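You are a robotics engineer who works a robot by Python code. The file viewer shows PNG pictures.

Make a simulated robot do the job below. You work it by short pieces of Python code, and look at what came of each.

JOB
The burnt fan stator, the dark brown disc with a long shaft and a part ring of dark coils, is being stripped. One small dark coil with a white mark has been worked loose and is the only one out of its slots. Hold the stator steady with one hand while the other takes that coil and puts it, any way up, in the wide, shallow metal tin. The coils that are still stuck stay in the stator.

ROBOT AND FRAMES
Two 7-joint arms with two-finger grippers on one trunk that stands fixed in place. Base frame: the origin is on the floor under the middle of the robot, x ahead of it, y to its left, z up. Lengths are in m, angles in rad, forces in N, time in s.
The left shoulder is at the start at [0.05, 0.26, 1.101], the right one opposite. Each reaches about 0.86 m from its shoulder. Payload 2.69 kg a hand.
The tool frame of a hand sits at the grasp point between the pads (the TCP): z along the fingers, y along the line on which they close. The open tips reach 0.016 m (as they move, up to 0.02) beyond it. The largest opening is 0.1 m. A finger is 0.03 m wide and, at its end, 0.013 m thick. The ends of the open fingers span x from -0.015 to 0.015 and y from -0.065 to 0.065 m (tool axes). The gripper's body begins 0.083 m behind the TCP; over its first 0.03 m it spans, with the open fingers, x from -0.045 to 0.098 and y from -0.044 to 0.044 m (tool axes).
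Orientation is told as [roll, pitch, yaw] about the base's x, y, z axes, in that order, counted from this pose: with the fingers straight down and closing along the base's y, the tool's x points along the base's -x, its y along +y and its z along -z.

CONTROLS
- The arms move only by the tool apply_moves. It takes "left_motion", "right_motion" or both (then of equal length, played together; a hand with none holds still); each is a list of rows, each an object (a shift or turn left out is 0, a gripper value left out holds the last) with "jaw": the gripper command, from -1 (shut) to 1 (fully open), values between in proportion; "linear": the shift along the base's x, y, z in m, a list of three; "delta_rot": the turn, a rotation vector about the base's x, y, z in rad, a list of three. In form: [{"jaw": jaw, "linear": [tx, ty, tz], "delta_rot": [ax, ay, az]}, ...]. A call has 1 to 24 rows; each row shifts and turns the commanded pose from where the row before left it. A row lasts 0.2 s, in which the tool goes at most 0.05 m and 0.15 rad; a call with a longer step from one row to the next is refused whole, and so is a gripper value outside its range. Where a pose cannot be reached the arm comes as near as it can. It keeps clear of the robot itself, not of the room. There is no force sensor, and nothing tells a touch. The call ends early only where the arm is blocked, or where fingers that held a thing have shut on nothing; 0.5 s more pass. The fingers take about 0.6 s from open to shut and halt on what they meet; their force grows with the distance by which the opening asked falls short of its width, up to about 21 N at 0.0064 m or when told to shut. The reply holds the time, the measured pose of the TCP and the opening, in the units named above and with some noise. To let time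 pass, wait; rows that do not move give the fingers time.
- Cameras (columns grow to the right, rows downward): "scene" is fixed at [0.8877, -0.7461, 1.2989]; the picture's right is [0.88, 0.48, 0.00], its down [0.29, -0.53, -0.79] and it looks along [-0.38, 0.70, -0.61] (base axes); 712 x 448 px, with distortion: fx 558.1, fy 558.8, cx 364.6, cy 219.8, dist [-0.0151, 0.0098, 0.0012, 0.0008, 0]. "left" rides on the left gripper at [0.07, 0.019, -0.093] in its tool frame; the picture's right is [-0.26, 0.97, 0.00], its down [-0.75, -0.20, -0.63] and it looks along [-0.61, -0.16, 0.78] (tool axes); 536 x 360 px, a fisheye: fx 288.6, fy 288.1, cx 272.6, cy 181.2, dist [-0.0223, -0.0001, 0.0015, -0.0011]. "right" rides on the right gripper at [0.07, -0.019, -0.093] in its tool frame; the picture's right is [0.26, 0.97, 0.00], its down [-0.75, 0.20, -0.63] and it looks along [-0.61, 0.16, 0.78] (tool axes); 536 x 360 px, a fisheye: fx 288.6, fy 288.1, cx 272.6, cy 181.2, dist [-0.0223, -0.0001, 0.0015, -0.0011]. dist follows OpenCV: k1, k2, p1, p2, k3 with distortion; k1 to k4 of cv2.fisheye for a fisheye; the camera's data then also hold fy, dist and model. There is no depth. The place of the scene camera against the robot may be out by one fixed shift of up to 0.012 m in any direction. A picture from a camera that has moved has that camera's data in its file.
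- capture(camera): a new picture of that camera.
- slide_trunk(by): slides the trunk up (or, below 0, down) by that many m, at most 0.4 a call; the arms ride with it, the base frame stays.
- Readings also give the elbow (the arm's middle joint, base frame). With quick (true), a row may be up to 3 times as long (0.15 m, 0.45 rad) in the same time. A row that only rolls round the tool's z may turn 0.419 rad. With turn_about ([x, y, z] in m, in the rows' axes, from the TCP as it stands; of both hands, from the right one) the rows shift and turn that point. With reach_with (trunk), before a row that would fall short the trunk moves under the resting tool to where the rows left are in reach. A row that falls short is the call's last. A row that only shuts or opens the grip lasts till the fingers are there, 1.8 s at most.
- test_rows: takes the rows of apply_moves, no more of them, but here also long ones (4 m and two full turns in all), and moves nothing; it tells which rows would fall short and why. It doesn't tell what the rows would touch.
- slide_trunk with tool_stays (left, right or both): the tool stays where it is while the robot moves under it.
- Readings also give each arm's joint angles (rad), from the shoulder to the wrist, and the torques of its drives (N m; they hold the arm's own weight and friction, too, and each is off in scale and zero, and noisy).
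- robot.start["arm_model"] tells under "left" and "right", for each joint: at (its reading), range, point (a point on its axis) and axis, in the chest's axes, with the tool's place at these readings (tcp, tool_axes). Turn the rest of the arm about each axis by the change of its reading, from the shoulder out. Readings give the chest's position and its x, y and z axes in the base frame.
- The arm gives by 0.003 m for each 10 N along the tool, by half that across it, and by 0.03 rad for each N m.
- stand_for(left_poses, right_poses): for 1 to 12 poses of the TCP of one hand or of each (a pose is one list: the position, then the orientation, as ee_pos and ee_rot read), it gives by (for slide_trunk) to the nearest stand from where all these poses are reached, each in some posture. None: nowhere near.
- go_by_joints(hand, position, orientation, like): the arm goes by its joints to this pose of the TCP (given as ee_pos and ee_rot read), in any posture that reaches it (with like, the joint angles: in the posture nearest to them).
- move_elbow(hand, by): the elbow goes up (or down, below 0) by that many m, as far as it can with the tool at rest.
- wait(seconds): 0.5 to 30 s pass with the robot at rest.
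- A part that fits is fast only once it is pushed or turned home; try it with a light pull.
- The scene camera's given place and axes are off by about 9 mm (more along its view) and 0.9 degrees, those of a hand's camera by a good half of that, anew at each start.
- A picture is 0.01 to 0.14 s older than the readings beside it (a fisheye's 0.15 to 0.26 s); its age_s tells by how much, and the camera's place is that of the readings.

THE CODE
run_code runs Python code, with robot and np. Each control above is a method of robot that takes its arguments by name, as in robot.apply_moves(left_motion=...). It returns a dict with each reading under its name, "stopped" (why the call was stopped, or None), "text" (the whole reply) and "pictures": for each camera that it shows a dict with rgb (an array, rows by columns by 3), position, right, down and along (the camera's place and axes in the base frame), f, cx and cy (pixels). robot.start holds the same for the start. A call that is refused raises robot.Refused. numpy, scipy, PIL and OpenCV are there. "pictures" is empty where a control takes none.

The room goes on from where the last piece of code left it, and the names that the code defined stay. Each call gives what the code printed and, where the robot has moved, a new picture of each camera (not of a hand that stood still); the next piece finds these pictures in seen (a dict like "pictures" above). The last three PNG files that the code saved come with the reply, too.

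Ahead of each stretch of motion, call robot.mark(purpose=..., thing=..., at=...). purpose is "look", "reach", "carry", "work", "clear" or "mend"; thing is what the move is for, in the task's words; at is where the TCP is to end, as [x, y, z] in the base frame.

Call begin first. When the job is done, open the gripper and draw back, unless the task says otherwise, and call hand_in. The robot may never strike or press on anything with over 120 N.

Request:
begin()

```text
The code runs in /workdir/runs/start0.
time: 0.0
left_ee_pos: [0.5141, 0.0264, 0.9945]
left_ee_rot: [0.0, 0.002, 0.003]
left_opening: 0.1002
left_joint angles: [1.538, 0.175, -1.218, 1.374, 1.468, -1.904, 1.178]
left_joint torques: [18.48, -0.56, 4.87, 2.41, 0.17, 0.08, 0.1]
left_elbow: [0.3779, 0.2976, 1.0963]
right_ee_pos: [0.4686, -0.388, 1.0114]
right_ee_rot: [-0.001, 0.001, 0.001]
right_opening: 0.1002
right_joint angles: [-0.553, 2.253, 0.52, 1.724, 2.121, -1.361, 0.452]
right_joint torques: [12.19, 7.47, 6.47, -3.25, -0.08, 0.03, 0.11]
right_elbow: [0.1773, -0.5113, 1.2759]
trunk travel left (down, up): [-0.158, 0.164]
chest position: [0.0, -0.0009, 1.1013]
chest axes: [[1.0, -0.0002, 0.0], [0.0002, 1.0, 0.0], [0.0, 0.0, 1.0]]
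at 0 s; pictures: scene, right, left
```

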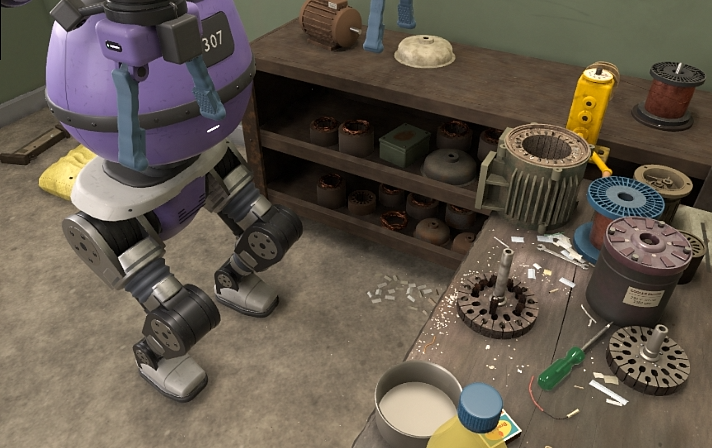

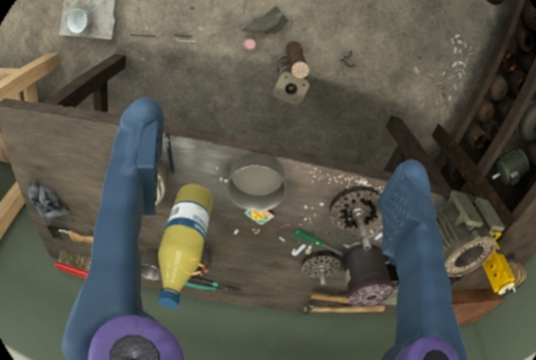

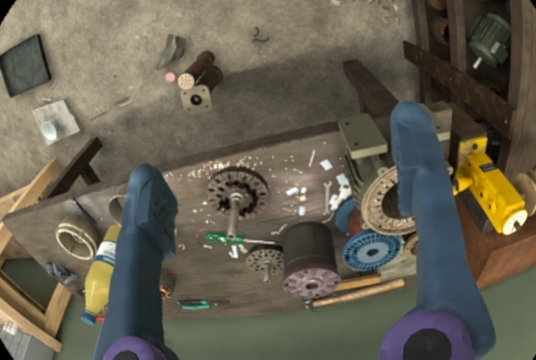

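```python
from PIL import Image
import cv2
S=robot.start
print(S.keys())
for k,p in S['pictures'].items():
    print(k,{a:(b if a!='rgb' else b.shape) for a,b in p.items()})
def crop(p,box,s,name):
    im=Image.fromarray(p['rgb']).crop(box)
    im=im.resize((int(im.width*s),int(im.height*s)),Image.LANCZOS); im.save(name)
P=S['pictures']
crop(P['scene'],(440,230,570,350),8,'a.png')
crop(P['left'],(190,150,290,260),8,'b.png')
crop(P['right'],(310,170,410,260),8,'c.png')
print(S['arm_model'])
```

```text
dict_keys(['stopped', 'text', 'time', 'left_ee_pos', 'left_ee_rot', 'left_opening', 'left_joint angles', 'left_joint torques', 'left_elbow', 'right_ee_pos', 'right_ee_rot', 'right_opening', 'right_joint angles', 'right_joint torques', 'right_elbow', 'trunk travel left (down, up)', 'chest position', 'chest axes', 'pictures', 'arm_model'])
scene {'position': array([ 0.8877, -0.7461,  1.2989]), 'right': array([0.8769, 0.4808, 0.    ]), 'down': array([ 0.292 , -0.5325, -0.7944]), 'along': array([-0.3819,  0.6966, -0.6073]), 'f': 558.1, 'cx': 364.6, 'cy': 219.8, 'fy': 558.8, 'dist': array([-0.0151,  0.0098,  0.0012,  0.0008,  0.    ]), 'model': 'radial', 'age_s': 0.11, 'rgb': (448, 712, 3)}
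right {'position': array([ 0.3993, -0.4052,  1.1065]), 'right': array([-2.586e-01,  9.660e-01, -1.000e-04]), 'down': array([0.7504, 0.2009, 0.6296]), 'along': array([ 0.6082,  0.1628, -0.7769]), 'f': 288.6, 'cx': 272.6, 'cy': 181.2, 'fy': 288.1, 'dist': array([-0.0223, -0.0001,  0.0015, -0.0011]), 'model': 'fisheye', 'age_s': 0.176, 'rgb': (360, 536, 3)}
left {'position': array([0.4431, 0.045 , 1.088 ]), 'right': array([ 2.567e-01,  9.665e-01, -7.000e-04]), 'down': array([ 0.751 , -0.199 ,  0.6296]), 'along': array([ 0.6084, -0.1622, -0.7769]), 'f': 288.6, 'cx': 272.6, 'cy': 181.2, 'fy': 288.1, 'dist': array([-0.0223, -0.0001,  0.0015, -0.0011]), 'model': 'fisheye', 'age_s': 0.159, 'rgb': (360, 536, 3)}
{'left': {'at': [1.53816, 0.17453, -1.21876, 1.37445, 1.4673, -1.90328, 1.17792], 'range': [[-1.15192, 2.96706], [-0.40143, 2.56563], [-2.56563, 2.56563], [0.03491, 2.51327], [-2.86234, 2.86234], [-2.00713, 2.00713], [-3.00197, 3.00197]], 'point': [[0.05, 0.1914, 0.0], [0.05, 0.26, 0.0], [0.1474, 0.2772, -0.0032], [0.3783, 0.2988, -0.0038], [0.4341, 0.2165, 0.0276], [0.5131, 0.0266, 0.0987], [0.5131, 0.0266, 0.0437]], 'axis': [[0.0, -1.0, 0.0], [0.0327, 0.0, 0.9995], [-0.9843, -0.1737, 0.0322], [0.0292, -0.3396, -0.9401], [-0.363, 0.8727, -0.3265], [-0.9234, -0.384, 0.0002], [0.0001, 0.0001, 1.0]], 'slides': [False, False, False, False, False, False, False], 'tcp': [0.513, 0.0265, -0.1063], 'tool_axes': [[-1.0, -0.0011, 0.0001], [-0.0011, 1.0, -0.0001], [-0.0001, -0.0001, -1.0]]}, 'right': {'at': [-0.55397, 2.25235, 0.52011, 1.72386, 2.11988, -1.36083, 0.45256], 'range': [[-1.15192, 2.96706], [-0.40143, 2.56563], [-2.56563, 2.56563], [0.03491, 2.51327], [-2.86234, 2.86234], [-2.00713, 2.00713], [-3.00197, 3.00197]], 'point': [[0.05, -0.1914, 0.0], [0.05, -0.26, 0.0], [0.0828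, -0.3369, 0.053], [0.1782, -0.51, 0.1743], [0.2777, -0.4806, 0.1631], [0.4691, -0.3875, 0.1178], [0.469, -0.3875, 0.0628]], 'axis': [[0.0, -1.0, 0.0], [-0.8505, 0.0, 0.526], [0.3314, -0.7765, 0.5359], [-0.0683, 0.5467, 0.8345], [0.8795, 0.4278, -0.2084], [0.4374, -0.8993, -0.0004], [-0.0001, 0.0004, -1.0]], 'slides': [False, False, False, False, False, False, False], 'tcp': [0.469, -0.3874, -0.0872], 'tool_axes': [[-1.0, -0.0002, 0.0001], [-0.0002, 1.0, 0.0004], [-0.0001, 0.0004, -1.0]]}}
at 0 s; pictures: a.png, b.png, c.png
```

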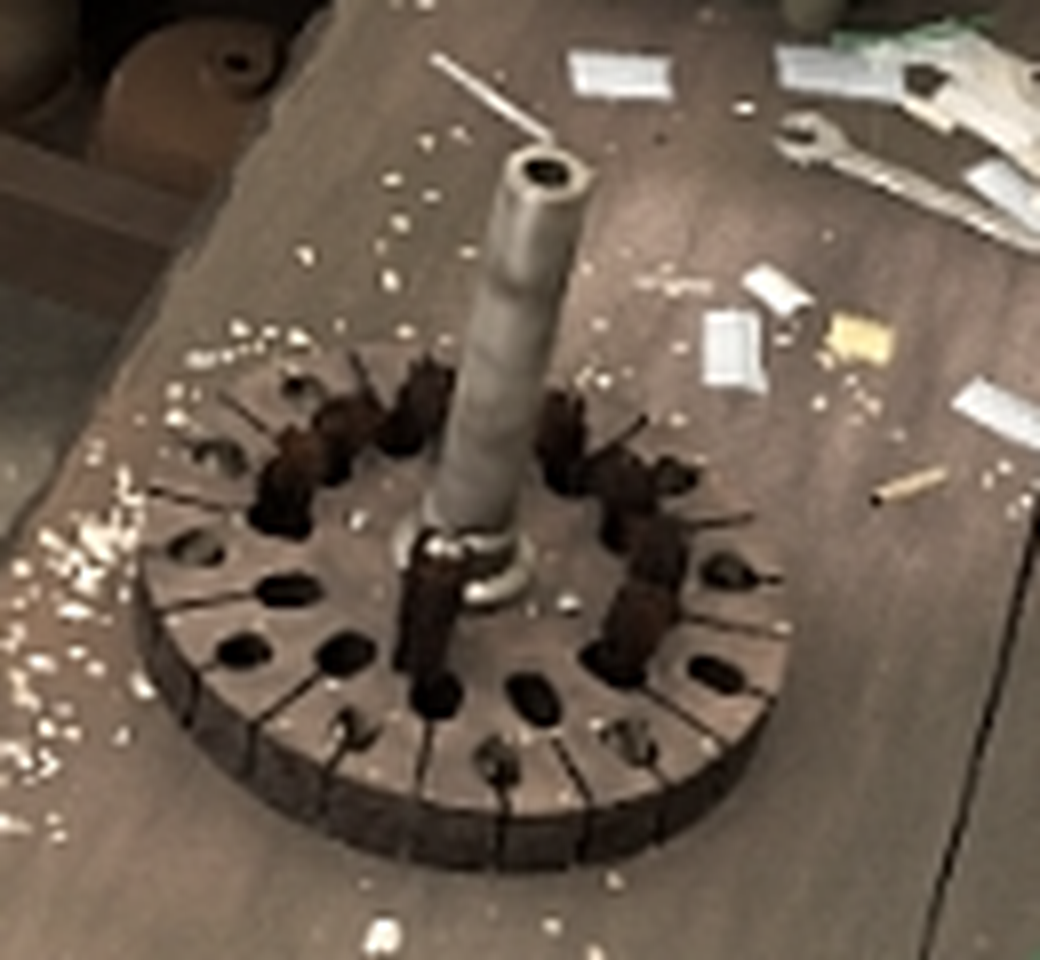

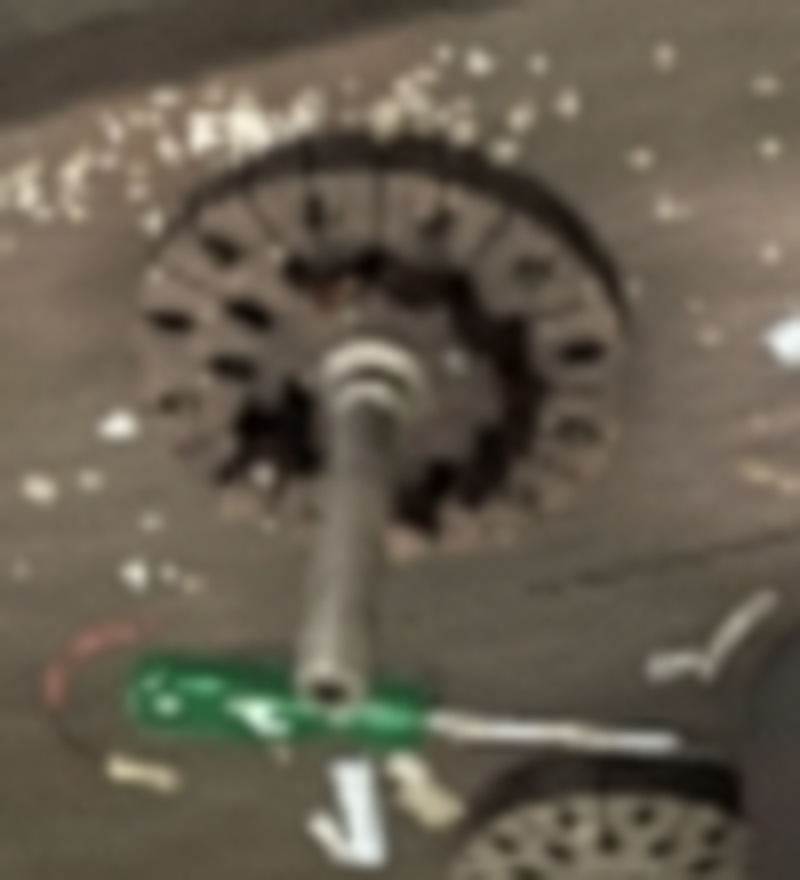

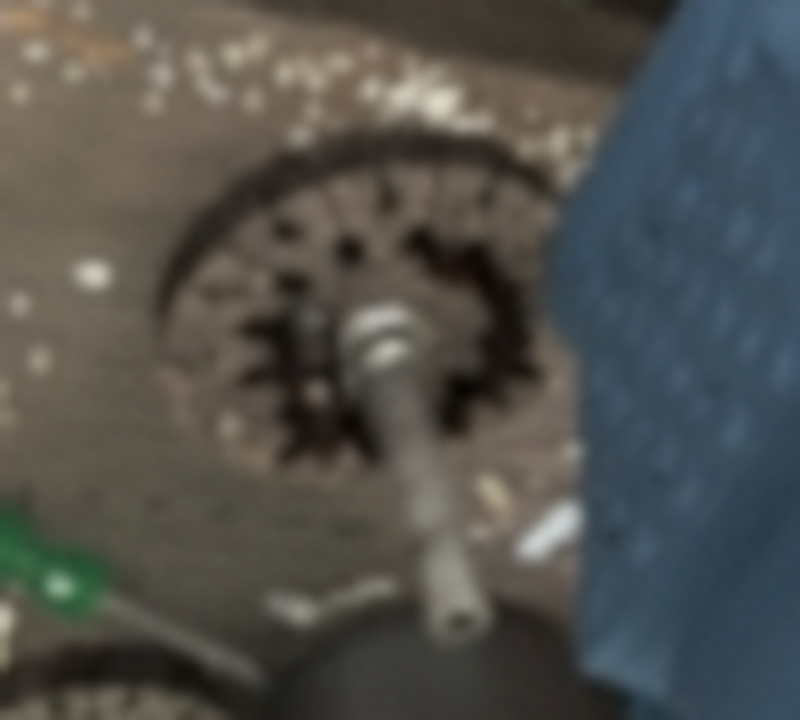

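```python
def Kof(p): return np.array([[p['f'],0,p['cx']],[0,p['fy'],p['cy']],[0,0,1]],float)
def Rof(p): return np.stack([p['right'],p['down'],p['along']],1)
def ray(p,uv):
    pt=np.array(uv,float).reshape(1,1,2)
    if p['model']=='fisheye': n=cv2.fisheye.undistortPoints(pt,Kof(p),np.array(p['dist'],float))
    else: n=cv2.undistortPoints(pt,Kof(p),np.array(p['dist'],float))
    d=Rof(p)@np.array([n[0,0,0],n[0,0,1],1.]); return np.array(p['position'],float),d/np.linalg.norm(d)
def proj(p,X):
    X=np.atleast_2d(np.array(X,float)); c=(X-p['position'])@Rof(p)
    if p['model']=='fisheye': u,_=cv2.fisheye.projectPoints(c.reshape(-1,1,3),np.zeros(3),np.zeros(3),Kof(p),np.array(p['dist'],float))
    else: u,_=cv2.projectPoints(c.reshape(-1,1,3),np.zeros(3),np.zeros(3),Kof(p),np.array(p['dist'],float))
    return u.reshape(-1,2)
def tri(obs):
    A=np.zeros((3,3));b=np.zeros(3);rs=[]
    for p,uv in obs:
        o,d=ray(p,uv);M=np.eye(3)-np.outer(d,d);A+=M;b+=M@o;rs.append((o,M))
    X=np.linalg.solve(A,b)
    return X.round(4),[round(float(np.linalg.norm(M@(X-o))),4) for o,M in rs]
def onz(p,uv,z):
    o,d=ray(p,uv);return (o+d*(z-o[2])/d[2]).round(4)
sc=lambda x,y:(440+x/8-.5,230+y/8-.5)
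lf=lambda x,y:(190+x/8-.5,150+y/8-.5)
rt=lambda x,y:(310+x/8-.5,170+y/8-.5)
for n,(a,b,c) in dict(top=((546,172),(328,690),(459,622)),mark=((445,547),(262,474),(318,388)),base=((465,545),(372,385),(387,345))).items():
    print(n,tri([(P['scene'],sc(*a)),(P['left'],lf(*b)),(P['right'],rt(*c))]),tri([(P['left'],lf(*b)),(P['right'],rt(*c))]))
# holes
for n,(a,b,c) in dict(h1=((287,590),(248,312),(347,250)),h2=((345,655),(232,366),(290,284)),o1=((243,650),(170,320),(285,231))).items():
    print(n,tri([(P['scene'],sc(*a)),(P['left'],lf(*b)),(P['right'],rt(*c))]),tri([(P['left'],lf(*b)),(P['right'],rt(*c))]))
crop(P['scene'],(340,100,712,448),3,'a.png')
crop(P['left'],(60,100,460,340),3,'b.png')
crop(P['right'],(130,120,450,330),4,'c.png')
```

```text
top (array([ 0.7748, -0.1155,  0.7786]), [0.0007, 0.0042, 0.0047]) (array([ 0.7738, -0.1157,  0.7792]), [0.0044, 0.0044])
mark (array([ 0.7749, -0.1406,  0.7062]), [0.0009, 0.0056, 0.0063]) (array([ 0.7742, -0.1409,  0.7064]), [0.0059, 0.0059])
base (array([ 0.774 , -0.1151,  0.6841]), [0.0005, 0.0051, 0.0055]) (array([ 0.7731, -0.1152,  0.6847]), [0.0053, 0.0053])
h1 (array([ 0.748 , -0.1384,  0.6795]), [0.0004, 0.0056, 0.0054]) (array([ 0.7488, -0.1384,  0.6786]), [0.0055, 0.0055])
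h2 (array([ 0.7632, -0.1485,  0.6792]), [0.0004, 0.0055, 0.0053]) (array([ 0.7637, -0.1485,  0.6787]), [0.0054, 0.0054])
o1 (array([ 0.7459, -0.1576,  0.6795]), [0.0006, 0.0053, 0.0054]) (array([ 0.7467, -0.1578,  0.6784]), [0.0053, 0.0053])
at 0 s; pictures: a.png, b.png, c.png
```

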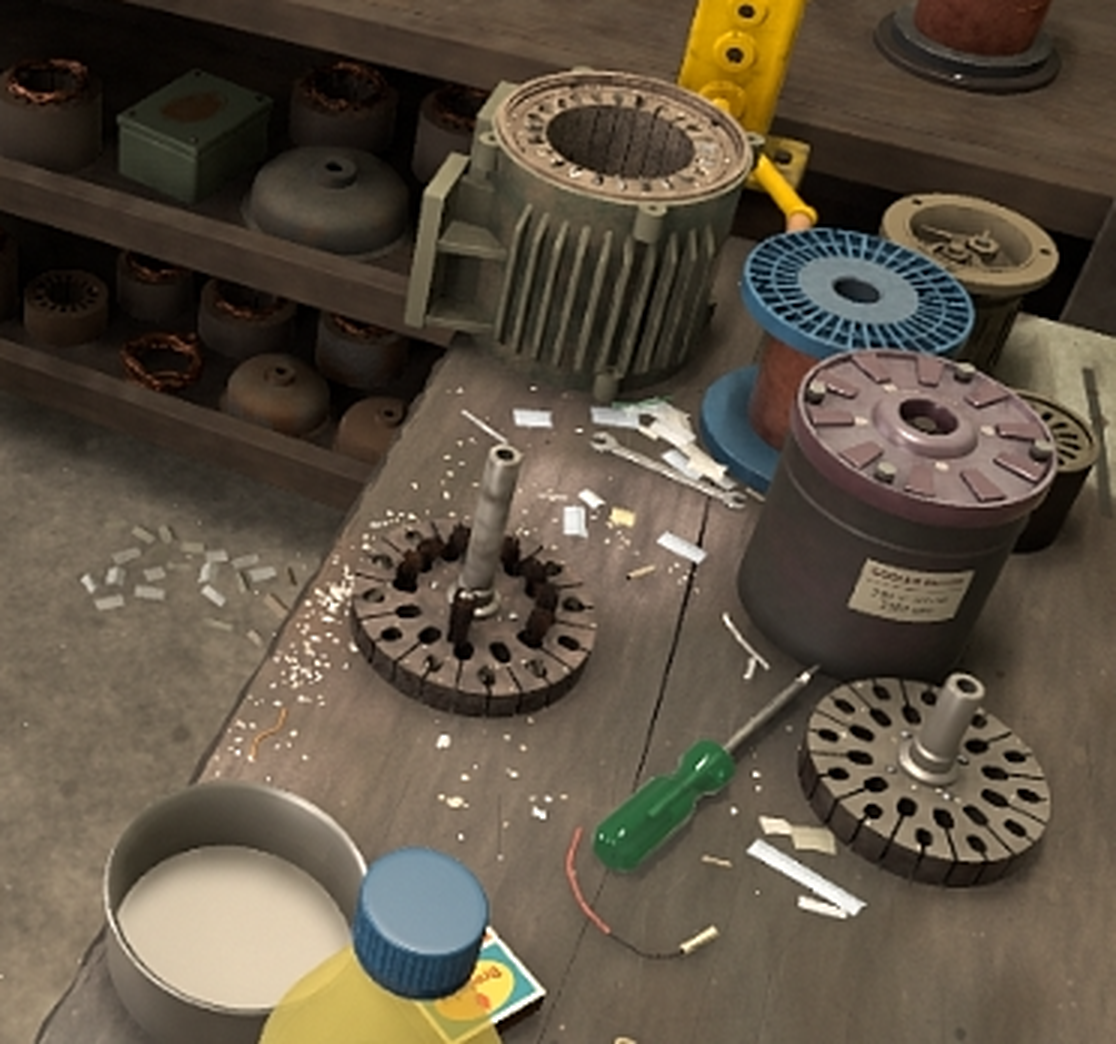

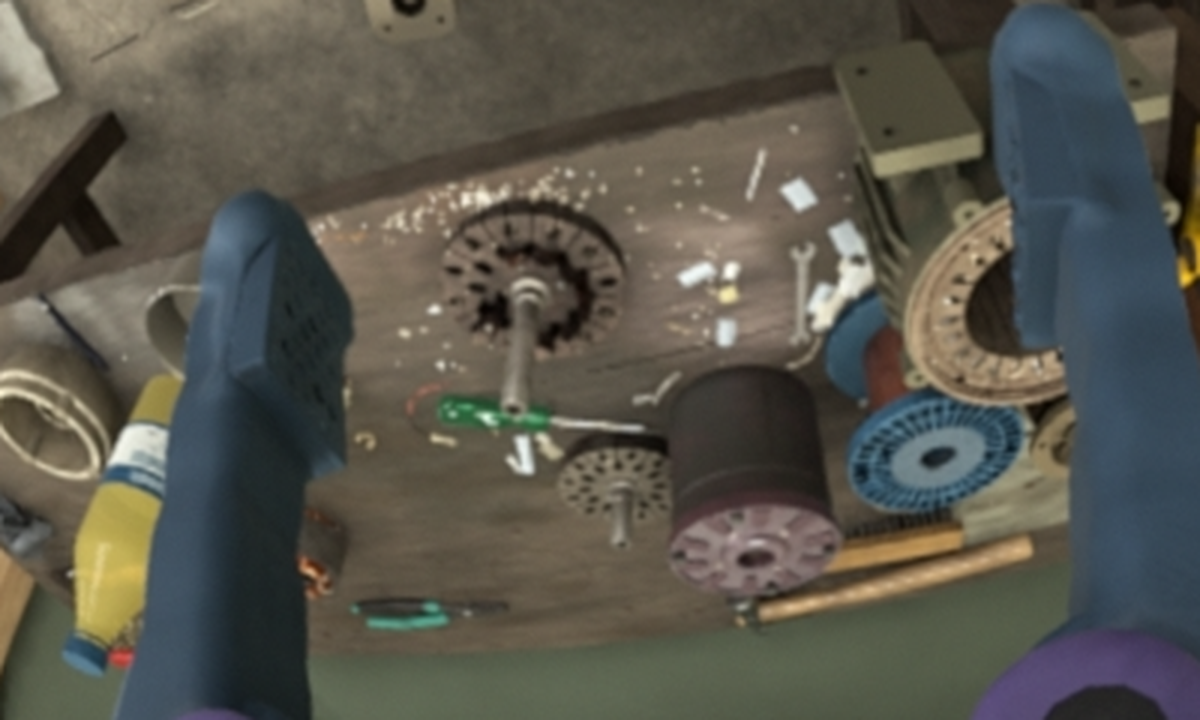

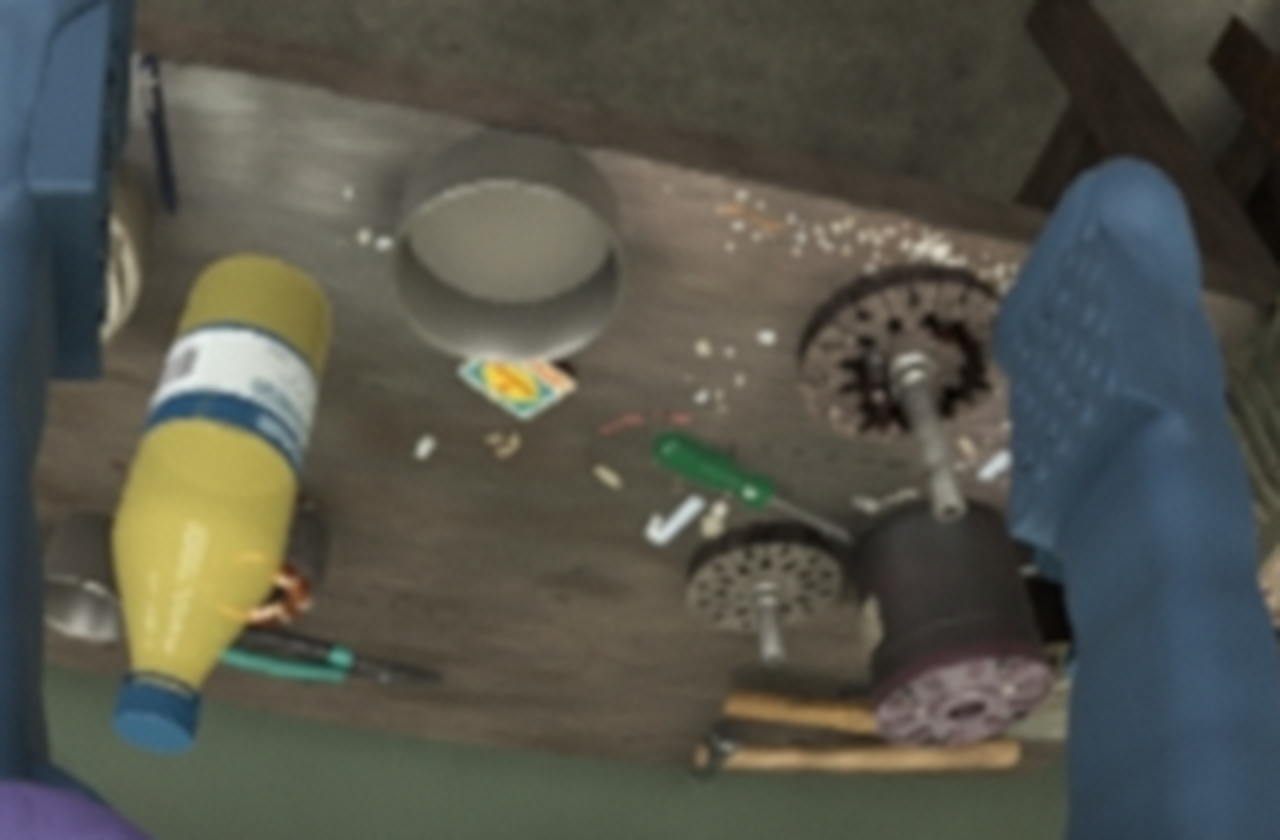

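```python
s3=lambda x,y:(340+x/3-.5,100+y/3-.5)
l3=lambda x,y:(60+x/3-.5,100+y/3-.5)
r4=lambda x,y:(130+x/4-.5,120+y/4-.5)
sC,lC,rC=P['scene'],P['left'],P['right']
print('bottle cap',tri([(sC,s3(422,897)),(lC,l3(84,660)),(rC,r4(155,728))]))
print('motor top',tri([(sC,s3(927,415)),(lC,l3(757,556)),(rC,r4(967,710))]))
print('stator2 top',tri([(sC,s3(967,685)),(lC,l3(622,541)),(rC,r4(773,657))]))
print('crumb',tri([(sC,s3(444,741)),(lC,l3(435,309)),(rC,r4(766,337))]))
print('crumb2',tri([(sC,s3(453,801)),(lC,l3(405,332)),(rC,r4(702,347))]))
print('sleeve',tri([(sC,s3(700,940)),(lC,l3(443,440)),(rC,r4(607,476))]))
print('blue spool',tri([(sC,s3(857,290)),(lC,l3(938,458))]))
print('big motor top',tri([(sC,s3(622,137)),(lC,l3(1030,297))]))
print('paper',tri([(sC,s3(532,417)),(lC,l3(798,194))]))
for z in (0.70,0.71,0.72):
    print(z,[onz(sC,s3(*u),z) for u in [(104,880),(225,783),(365,870),(230,1009)]])
    print(z,[onz(rC,r4(*u),z) for u in [(394,270),(505,181),(623,270),(510,365)]])
print('disc',[onz(sC,sc(*u),0.679) for u in [(140,540),(500,815),(792,630),(350,345),(250,720),(720,745)]])
print('edge',[onz(sC,s3(*u),0.66) for u in [(450,350),(350,520),(195,780),(35,1040)]])
print('edgeL',[onz(lC,l3(*u),0.66) for u in [(830,92),(500,165),(320,215),(20,300)]])
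print('foot',[onz(lC,l3(*u),0.79) for u in [(870,150),(980,135)]], tri([(sC,s3(428,195)),(lC,l3(872,155))]))
```

```text
bottle cap (array([ 0.8397, -0.4625,  0.911 ]), [0.0014, 0.0038, 0.0033])
motor top (array([ 0.946 , -0.0075,  0.7925]), [0.0014, 0.0044, 0.0055])
stator2 top (array([ 0.9928, -0.1148,  0.7338]), [0.0008, 0.0053, 0.0058])
crumb (array([ 0.7888, -0.1935,  0.661 ]), [0.0005, 0.0059, 0.0055])
crumb2 (array([ 0.8045, -0.2249,  0.6606]), [0.001, 0.006, 0.0051])
sleeve (array([ 0.9216, -0.2458,  0.6631]), [0.0011, 0.0067, 0.0062])
blue spool (array([0.9025, 0.1171, 0.7755]), [0.0008, 0.0008])
big motor top (array([0.753 , 0.1637, 0.8018]), [0.0046, 0.0046])
paper (array([0.7562, 0.0596, 0.6693]), [0.0009, 0.0009])
0.7 [array([ 0.6937, -0.3672,  0.7   ]), array([ 0.7171, -0.2969,  0.7   ]), array([ 0.7879, -0.3099,  0.7   ]), array([ 0.7646, -0.3958,  0.7   ])]
0.7 [array([ 0.7524, -0.3965,  0.7   ]), array([ 0.6895, -0.3578,  0.7   ]), array([ 0.7248, -0.2939,  0.7   ]), array([ 0.7987, -0.3304,  0.7   ])]
0.71 [array([ 0.6969, -0.3735,  0.71  ]), array([ 0.7199, -0.3044,  0.71  ]), array([ 0.7895, -0.3172,  0.71  ]), array([ 0.7667, -0.4016,  0.71  ])]
0.71 [array([ 0.7437, -0.3967,  0.71  ]), array([ 0.6824, -0.359 ,  0.71  ]), array([ 0.7168, -0.2966,  0.71  ]), array([ 0.7889, -0.3322,  0.71  ])]
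0.72 [array([ 0.7001, -0.3798,  0.72  ]), array([ 0.7228, -0.3119,  0.72  ]), array([ 0.7912, -0.3245,  0.72  ]), array([ 0.7687, -0.4075,  0.72  ])]
0.72 [array([ 0.735, -0.397,  0.72 ]), array([ 0.6752, -0.3601,  0.72  ]), array([ 0.7088, -0.2994,  0.72  ]), array([ 0.7791, -0.3341,  0.72  ])]
disc [array([ 0.7179, -0.1386,  0.679 ]), array([ 0.8006, -0.1725,  0.679 ]), array([ 0.835 , -0.1015,  0.679 ]), array([ 0.7352, -0.0661,  0.679 ]), array([ 0.7528, -0.1725,  0.679 ]), array([ 0.831 , -0.1367,  0.679 ])]
edge [array([0.6887, 0.111 , 0.66  ]), array([ 0.6908, -0.0676,  0.66  ]), array([ 0.6925, -0.2721,  0.66  ]), array([ 0.6919, -0.4236,  0.66  ])]
edgeL [array([0.6973, 0.0897, 0.66  ]), array([ 0.6971, -0.1091,  0.66  ]), array([ 0.7007, -0.2386,  0.66  ]), array([ 0.7023, -0.5636,  0.66  ])]
foot [array([0.6516, 0.0892, 0.79  ]), array([0.6552, 0.1383, 0.79  ])] (array([0.6643, 0.0922, 0.7773]), [0.0009, 0.0009])
at 0 s; pictures: none, as the robot has not moved
```

```python
def avg(cam,n=6):
    ps=[robot.capture(camera=cam)['pictures'][cam] for i in range(n)]
    q=dict(ps[0]); q['flt']=np.mean([p['rgb'].astype(float) for p in ps],0); q['rgb']=q['flt'].round().astype(np.uint8)
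    for k in ('position','right','down','along'): q[k]=np.mean([p[k] for p in ps],0)
    return q
def cropg(p,box,s,name,g=0.55,pts=None):
    a=p.get('flt',p['rgb']).astype(np.float32)[box[1]:box[3],box[0]:box[2]]
    a=cv2.resize(a,None,fx=s,fy=s,interpolation=cv2.INTER_CUBIC)
    a=np.ascontiguousarray((np.clip(a/255,0,1)**g*255).astype(np.uint8))
    if pts is not None:
        for u in proj(p,pts):
            cv2.circle(a,(int((u[0]+.5-box[0])*s),int((u[1]+.5-box[1])*s)),3,(0,255,0),-1)
    Image.fromarray(a).save(name)
A0={c:avg(c) for c in ('scene','left','right')}
cropg(A0['scene'],(470,275,530,330),16,'a.png')
cropg(A0['left'],(208,175,262,220),18,'b.png')
cropg(A0['right'],(332,190,382,235),18,'c.png')
```

```text
at 0 s; pictures: a.png, b.png, c.png
```

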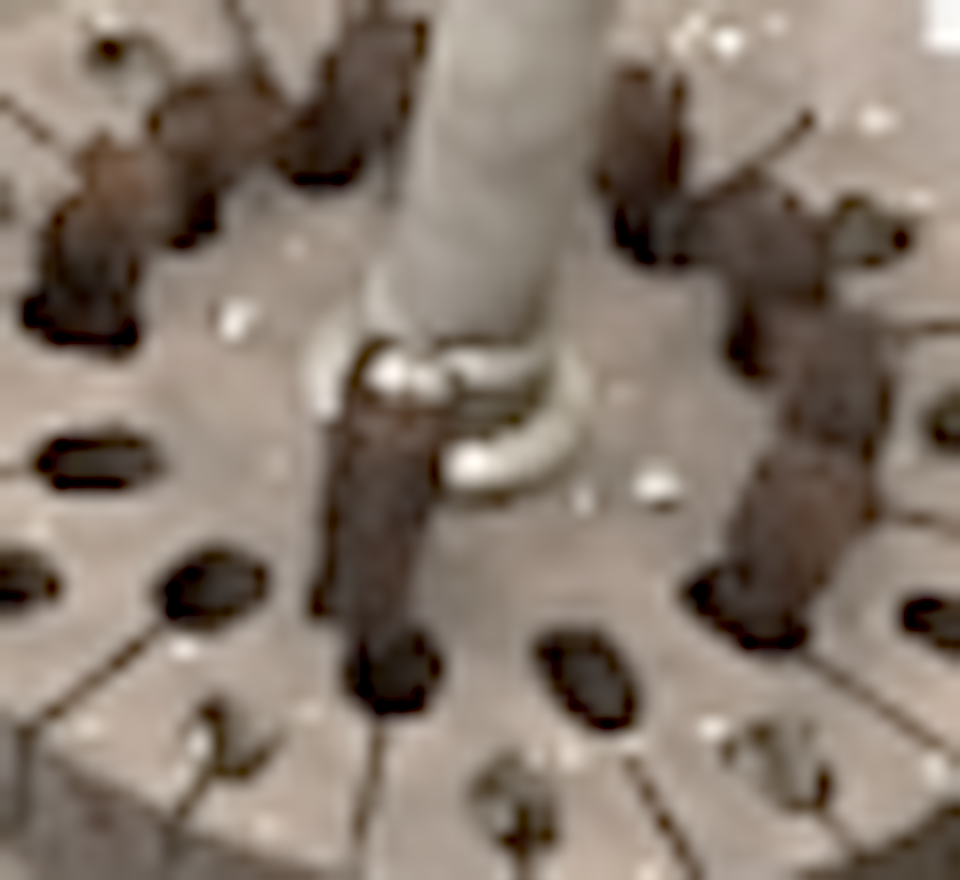

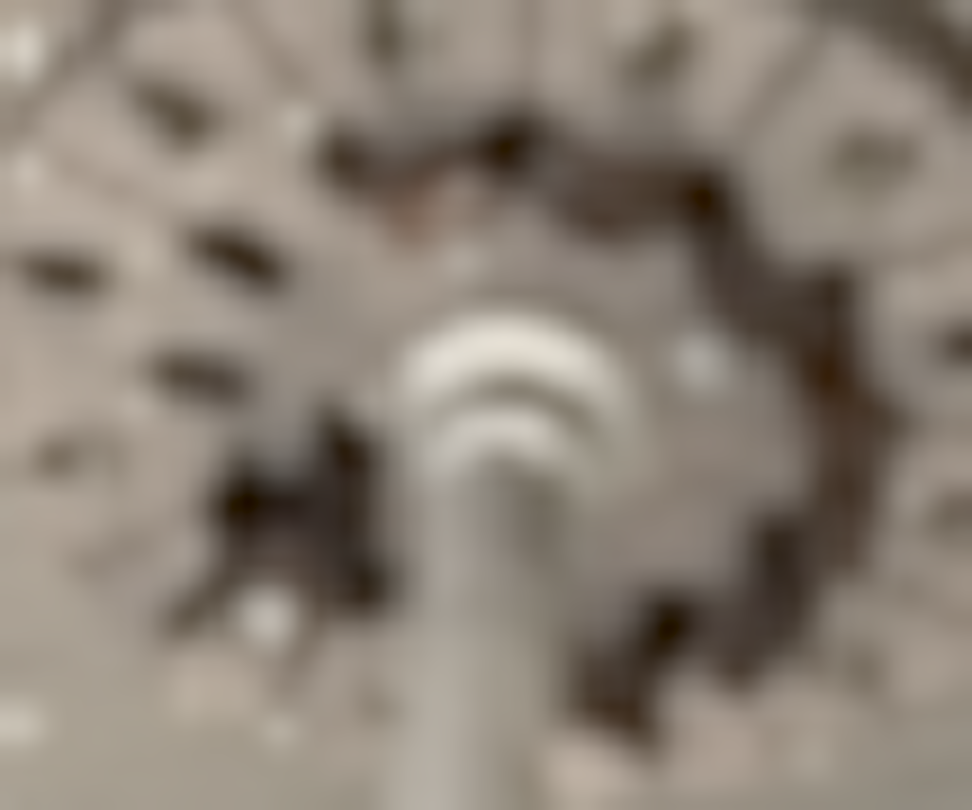

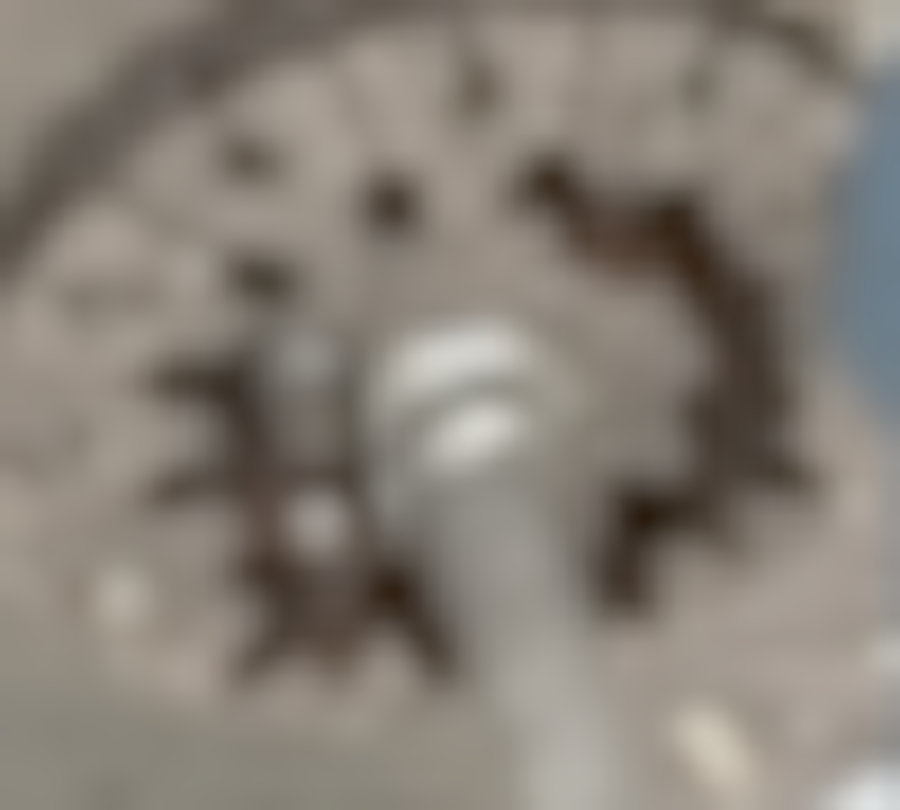

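```python
from scipy.spatial.transform import Rotation as Rot
R0=np.diag([-1.,1,-1])
def Rt(rpy): return Rot.from_euler('xyz',rpy).as_matrix()@R0
def rpy(e,phi): return [0,-np.radians(90-e),np.radians(phi)]
def appr(e,phi): return Rt(rpy(e,phi))[:,2]
sh=np.array([0.775,-0.115,0.765]); co=np.array([0.775,-0.1405,0.695])
for e,phi in [(15,-30),(20,-30),(25,-30),(30,-30),(20,-40),(25,-40),(35,-30)]:
    p=sh-0.006*appr(e,phi)
    r=robot.stand_for(left_poses=[list(p)+rpy(e,phi)]); print('L',e,phi,r['text'][:200])
for e,phi in [(45,40),(45,45),(45,50),(40,50),(40,55),(35,55),(30,60)]:
    p=co-0.01*appr(e,phi)
    r=robot.stand_for(right_poses=[list(p)+rpy(e,phi)]); print('R',e,phi,r['text'][:200])
```

```text
L 15 -30 by: None
L 20 -30 by: None
L 25 -30 by: None
L 30 -30 by: None
L 20 -40 by: None
L 25 -40 by: None
L 35 -30 by: None
R 45 40 by: None
R 45 45 by: None
R 45 50 by: None
R 40 50 by: None
R 40 55 by: None
R 35 55 by: None
R 30 60 by: None
at 0 s; pictures: scene
```

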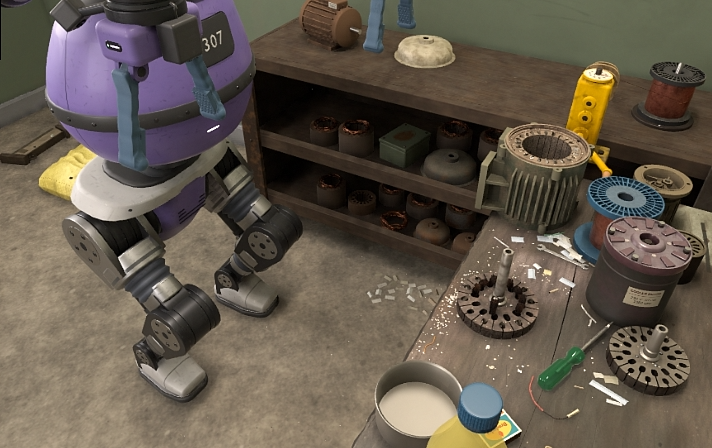

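```python
AM=S['arm_model']
def fk(h,q,chest=np.array([0,0,1.1013]),full=False):
    m=AM[h];R=np.eye(3);t=np.zeros(3);pts=[]
    for i in range(7):
        p=np.array(m['point'][i]);a=np.array(m['axis'][i]);a=a/np.linalg.norm(a)
        pts.append(R@p+t+chest)
        Ri=Rot.from_rotvec(a*(q[i]-m['at'][i])).as_matrix()
        t=t+R@(p-Ri@p);R=R@Ri
    X=R@np.array(m['tcp'])+t+chest;T=R@np.array(m['tool_axes']).T
    return (X,T,np.array(pts)) if full else (X,T)
for q4 in (0.035,0.1,0.2,0.3,0.4,0.5,0.6,0.8):
    q=list(AM['left']['at']);q[3]=q4
    X,T,pts=fk('left',q,full=True);print(q4,np.linalg.norm(pts[5]-pts[1]))
for e,phi in [(12,-27),(15,-20),(20,-25)]:
  for back in (0.0,0.01,0.02,0.04,0.07):
    p=sh-back*appr(e,phi)
    r=robot.stand_for(left_poses=[list(p)+rpy(e,phi)]); print('L',e,phi,back,r['text'][:200])
for e,phi in [(20,10),(30,20),(40,10),(45,10),(45,20),(40,30),(30,40),(20,45),(55,10)]:
    p=co-0.01*appr(e,phi)
    r=robot.stand_for(right_poses=[list(p)+rpy(e,phi)]); w=p-0.205*appr(e,phi); print('R',e,phi,r['text'][:200], np.linalg.norm(w-[0.05,-0.26,1.1013+(r['by'] or -0.158)]))
```

```text
0.035 0.6505500520703419
0.1 0.6511402894205222
0.2 0.6507058135794543
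0.3 0.6486452992362591
0.4 0.6449639003111868
0.5 0.6396708251270309
0.6 0.6327793135844226
0.8 0.614273892219862
L 12 -27 0.0 by: None
L 12 -27 0.01 by: None
L 12 -27 0.02 by: None
L 12 -27 0.04 by: -0.1
L 12 -27 0.07 by: -0.1
L 15 -20 0.0 by: None
L 15 -20 0.01 by: None
L 15 -20 0.02 by: None
L 15 -20 0.04 by: -0.1
L 15 -20 0.07 by: -0.1
L 20 -25 0.0 by: None
L 20 -25 0.01 by: None
L 20 -25 0.02 by: None
L 20 -25 0.04 by: -0.1
L 20 -25 0.07 by: -0.1
R 20 10 by: -0.1 0.5813943553490606
R 30 20 by: -0.1 0.5875149970759947
R 40 10 by: -0.1 0.5943630636119412
R 45 10 by: -0.1 0.6028404513053096
R 45 20 by: -0.1 0.6060066600086714
R 40 30 by: -0.1 0.6072792862590447
R 30 40 by: -0.1 0.6153630092832066
R 20 45 by: None 0.6082566982416884
R 55 10 by: None 0.6157184685180559
at 0 s; pictures: scene
```

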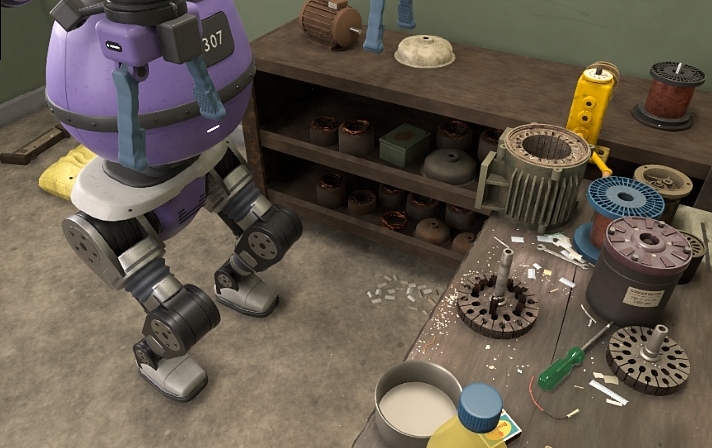

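```python
def rows_to(p0,r0,p1,r1,n,jaw=None):
    dv=Rot.from_matrix(Rt(r1)@Rt(r0).T).as_rotvec()/n; dp=(np.array(p1)-np.array(p0))/n
    return [dict(linear=dp.tolist(),delta_rot=dv.tolist(),**({} if jaw is None else {'jaw':jaw})) for i in range(n)]
dz=np.array([0,0,0.155])
for e,phi in [(15,-27),(25,-27)]:
    a=appr(e,phi)
    rows=rows_to(S['left_ee_pos'],S['left_ee_rot'],sh+dz-0.06*a,rpy(e,phi),10)+[dict(linear=(0.01*a).tolist()) for i in range(9)]
    r=robot.test_rows(left_motion=rows);print(e,phi,r['text'])
for e,phi in [(40,50)]:
    a=appr(e,phi)
    rows=rows_to(S['right_ee_pos'],S['right_ee_rot'],co+dz-0.06*a,rpy(e,phi),10)+[dict(linear=(0.01*a).tolist()) for i in range(9)]
    r=robot.test_rows(right_motion=rows);print(e,phi,r['text'])
```

```text
15 -27 left hand would fall short: row 19 (row 19: joint 2 at its end (1 is at the shoulder); short by 0.009 m and 0.0 rad; the last pose is in reach with the trunk moved by -0.05 m; with reach_with the robot looks for a place from which the rows are in reach)
25 -27 left hand would fall short: row 18, 19 (row 18: joint 2 at its end (1 is at the shoulder); short by 0.005 m and 0.0 rad; no clear posture reaches the last pose from here; with reach_with the robot looks for a place from which the rows are in reach)
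40 50 right hand would fall short: row 8, 9, 10, 11, 12, 13, 14, 15, 16, 17, 18, 19 (row 8: joint 1, 2 at its end (1 is at the shoulder); short by 0.012 m and 0.035 rad; the last pose is in reach with the trunk moved by -0.05 m; with reach_with the robot looks for a place from which the rows are in reach)
at 0 s; pictures: scene
```

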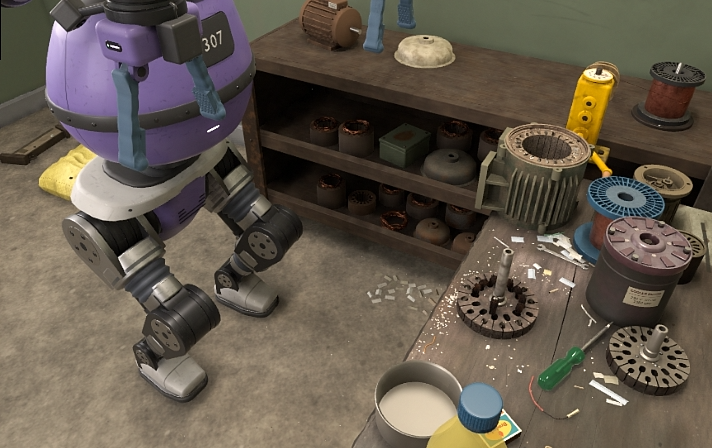

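```python
from scipy.optimize import least_squares
def ik(h,p,R,q0,chest,w=0.003,qref=None):
    rg=np.array(AM[h]['range']); qref=np.array(q0 if qref is None else qref)
    def f(q):
        X,T=fk(h,q,chest)
        return np.r_[(X-p),0.2*Rot.from_matrix(T@R.T).as_rotvec(),w*(q-qref)]
    s=least_squares(f,np.clip(q0,rg[:,0]+.06,rg[:,1]-.06),bounds=(rg[:,0]+.05,rg[:,1]-.05))
    return s.x,np.linalg.norm(s.fun[:6])
lo=np.array([0,0,0.9463]);hi=np.array([0,0,1.1013])
q0=np.array(S['right_joint angles'])
rng=np.random.default_rng(0)
np.set_printoptions(precision=3,suppress=True,linewidth=160)
for flip in (0,1):
    R=Rt(rpy(45,45))@Rot.from_rotvec([0,0,np.pi*flip]).as_matrix()
    p=co-0.09*appr(45,45)
    sols=[]
    for k in range(14):
        qi=np.array([1.2,0.4,rng.uniform(-2,2),0.8,rng.uniform(-2.5,2.5),rng.uniform(-1,1),rng.uniform(-2.5,2.5)])
        q,er=ik('right',p,R,qi,lo,w=0.002,qref=q0)
        if er<0.003 and not any(np.abs(q-s).max()<0.1 for s in sols): sols.append(q)
    for q in sols:
        print(flip,q,np.linalg.norm(q-q0),'elbow',fk('right',q,lo,True)[2][3])
        print(np.array([np.r_[fk('right',q0+(q-q0)*t,lo)[0],fk('right',q0+(q-q0)*t,lo)[1][:,2]] for t in np.linspace(0,1,7)]))
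```

```text
0 [ 1.08   0.384 -0.635  1.069  1.125 -1.189 -0.471] 3.1297506391909553 elbow [ 0.331 -0.373  0.814]
[[ 0.469 -0.387  0.86   0.     0.001 -1.   ]
 [ 0.471 -0.52   0.873  0.239  0.065 -0.969]
 [ 0.466 -0.599  0.825  0.394  0.138 -0.909]
 [ 0.499 -0.598  0.744  0.477  0.241 -0.845]
 [ 0.576 -0.514  0.686  0.506  0.361 -0.783]
 [ 0.667 -0.366  0.689  0.499  0.46  -0.735]
 [ 0.73  -0.186  0.759  0.5    0.5   -0.707]]
0 [ 1.916  0.381 -2.516  1.07  -0.092  0.474  2.144] 5.511276387365286 elbow [ 0.348 -0.372  1.036]
[[ 0.469 -0.387  0.86   0.     0.001 -1.   ]
 [ 0.481 -0.6    0.835  0.372 -0.141 -0.917]
 [ 0.488 -0.686  0.729  0.554 -0.228 -0.8  ]
 [ 0.575 -0.611  0.635  0.737 -0.138 -0.662]
 [ 0.687 -0.423  0.636  0.865  0.173 -0.471]
 [ 0.729 -0.234  0.694  0.724  0.547 -0.421]
 [ 0.73  -0.186  0.759  0.5    0.501 -0.706]]
0 [ 1.842 -0.351  2.312  1.066 -1.278 -1.095 -1.672] 5.68284014415254 elbow [ 0.357 -0.16   1.018]
[[ 0.469 -0.387  0.86   0.     0.001 -1.   ]
 [ 0.493 -0.55   1.109  0.798 -0.122 -0.591]
 [ 0.314 -0.786  1.204  0.858 -0.513 -0.007]
 [ 0.192 -0.946  0.982  0.584 -0.806 -0.097]
 [ 0.35  -0.868  0.683  0.63  -0.56  -0.537]
 [ 0.625 -0.56   0.618  0.724  0.078 -0.686]
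 [ 0.73  -0.186  0.759  0.499  0.501 -0.707]]
1 [ 1.649  0.555 -1.876  1.07  -1.026  0.64  -0.505] 5.35939326513438 elbow [ 0.34  -0.418  0.963]
[[ 0.469 -0.387  0.86   0.     0.001 -1.   ]
 [ 0.509 -0.608  0.876  0.467 -0.265 -0.844]
 [ 0.518 -0.729  0.836  0.681 -0.439 -0.586]
 [ 0.591 -0.694  0.776  0.873 -0.338 -0.352]
 [ 0.697 -0.513  0.757  0.979  0.09  -0.185]
 [ 0.736 -0.287  0.761  0.768  0.575 -0.283]
 [ 0.73  -0.186  0.759  0.5    0.5   -0.707]]
1 [ 1.012  0.268 -0.383  1.069  0.922 -1.305  2.595] 3.696672084116987 elbow [ 0.331 -0.34   0.792]
[[ 0.469 -0.387  0.86   0.     0.001 -1.   ]
 [ 0.472 -0.522  0.878  0.252  0.054 -0.966]
 [ 0.467 -0.606  0.832  0.411  0.112 -0.905]
 [ 0.497 -0.61   0.749  0.494  0.207 -0.844]
 [ 0.573 -0.528  0.686  0.522  0.329 -0.787]
 [ 0.667 -0.377  0.686  0.512  0.441 -0.738]
 [ 0.73  -0.186  0.759  0.5    0.5   -0.707]]
at 0 s; pictures: none, as the robot has not moved
```

```python
pR=co-0.11*appr(45,42)+dz
qR,er=ik('right',pR,Rt(rpy(45,42)),np.array([1.15,0.45,-0.85,1.1,1.2,-1.1,-0.4]),hi,w=0.001);print(pR,qR,er)
robot.mark(purpose='reach',thing='loose coil with the white mark',at=pR.tolist())
try:
    r=robot.go_by_joints(hand='right',position=pR.tolist(),orientation=rpy(45,42),like=qR.tolist());print(r['text'])
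except robot.Refused as ex: print('refused',ex)
```

```text
[ 0.717 -0.193  0.928] [ 1.131  0.506 -0.815  1.188  1.22  -1.119 -0.307] 1.4366851472950433e-06
time: 4.2
left_ee_pos: [0.5141, 0.0264, 0.9945]
left_ee_rot: [0.0, 0.002, 0.001]
left_opening: 0.1002
left_joint angles: [1.538, 0.175, -1.22, 1.375, 1.466, -1.902, 1.178]
left_joint torques: [18.17, -0.25, 4.88, 2.38, 0.18, 0.16, 0.12]
left_elbow: [0.3779, 0.2976, 1.0963]
right_ee_pos: [0.7179, -0.1931, 0.9274]
right_ee_rot: [-0.006, -0.785, 0.735]
right_opening: 0.1002
right_joint angles: [1.127, 0.501, -0.806, 1.189, 1.208, -1.124, -0.307]
right_joint torques: [18.68, 1.92, 6.78, 4.21, 0.16, 0.86, 0.04]
right_elbow: [0.3223, -0.4064, 0.9861]
trunk travel left (down, up): [-0.158, 0.164]
chest position: [-0.0011, 0.0003, 1.1007]
chest axes: [[1.0, 0.0001, 0.0], [-0.0001, 1.0, 0.0], [0.0, 0.0, 1.0]]
at 4 s; pictures: scene, right
```

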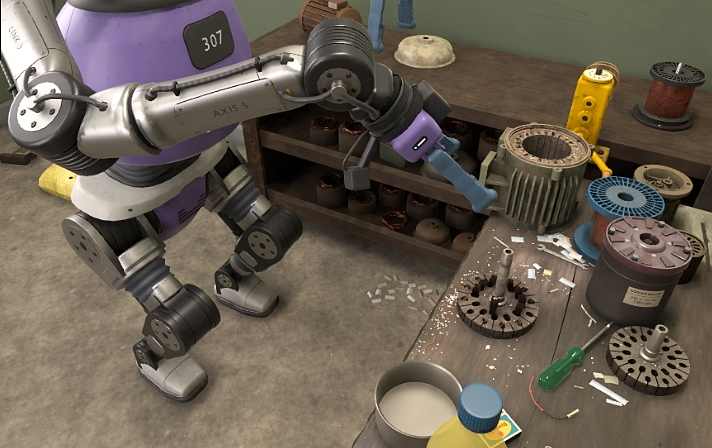

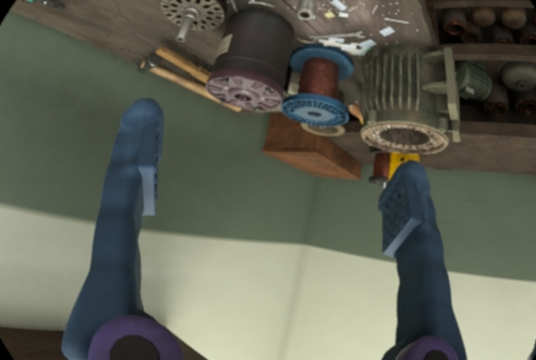

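```python
def snap(cams,n=5):
    out={}
    for c in cams:
        rs=[robot.capture(camera=c) for i in range(n)]
        ps=[r['pictures'][c] for r in rs]
        q=dict(ps[0]); q['flt']=np.mean([p['rgb'].astype(float) for p in ps],0); q['rgb']=q['flt'].round().astype(np.uint8)
        for k in ('position','right','down','along'): q[k]=np.mean([p[k] for p in ps],0)
        out[c]=q
    out['keys']=list(rs[0].keys())
    return out
A1=snap(['scene','right']);r1=r;print(A1['keys'])
robot.mark(purpose='reach',thing='fan stator and its loose coil',at=(pR-dz).tolist())
r2=r=robot.slide_trunk(by=-0.155);print(r['text'])
A2=snap(['scene','right','left'])
```

```text
['stopped', 'text', 'taken', 'pictures']
time: 6.8
left_ee_pos: [0.5128, 0.0266, 0.8401]
left_ee_rot: [0.0, 0.002, 0.001]
left_opening: 0.1002
left_joint angles: [1.538, 0.175, -1.215, 1.374, 1.466, -1.906, 1.178]
left_joint torques: [17.91, -0.47, 4.88, 2.75, 0.07, 0.2, 0.11]
left_elbow: [0.3752, 0.3001, 0.9398]
right_ee_pos: [0.7176, -0.193, 0.7732]
right_ee_rot: [-0.003, -0.786, 0.733]
right_opening: 0.1002
right_joint angles: [1.122, 0.496, -0.787, 1.192, 1.196, -1.134, -0.307]
right_joint torques: [18.85, 1.44, 6.18, 3.86, 0.1, 0.9, 0.06]
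right_elbow: [0.3246, -0.4063, 0.8295]
trunk travel left (down, up): [-0.003, 0.319]
chest position: [-0.0002, -0.0, 0.9459]
chest axes: [[1.0, 0.0, 0.0], [0.0, 1.0, 0.0], [0.0, 0.0, 1.0]]
at 7 s; pictures: scene, right, left
```

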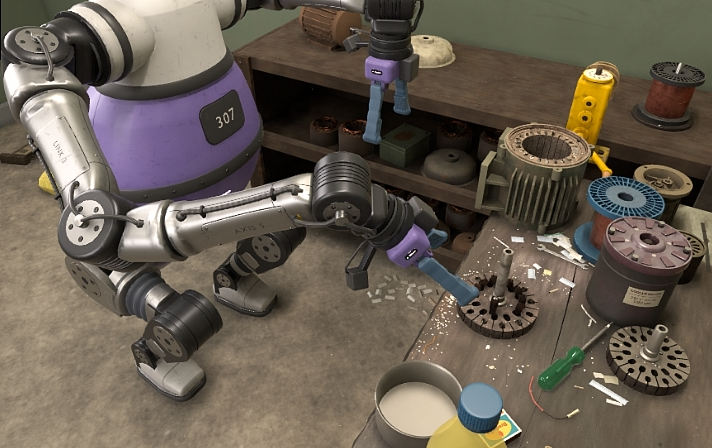

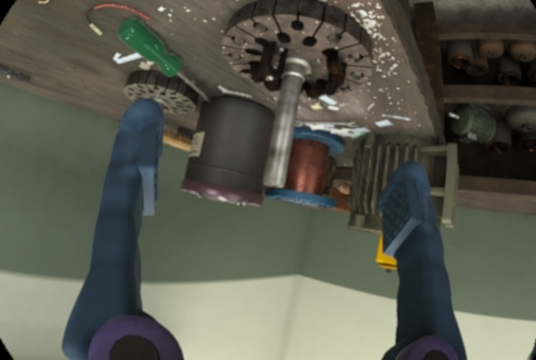

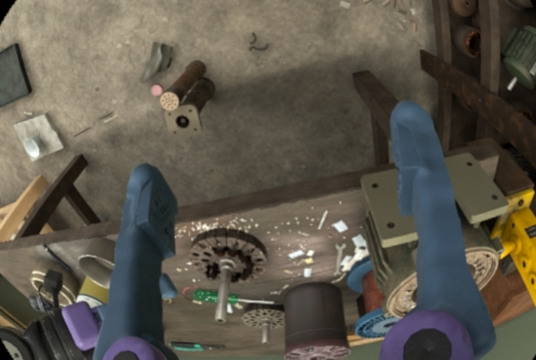

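```python
cropg(A2['right'],(220,0,380,110),7,'a.png',g=0.5)
cropg(A2['left'],(185,220,275,330),9,'b.png',g=0.5)
cropg(A2['right'],(240,30,310,100),14,'c.png',g=0.5)
```

```text
at 7 s; pictures: a.png, b.png, c.png
```

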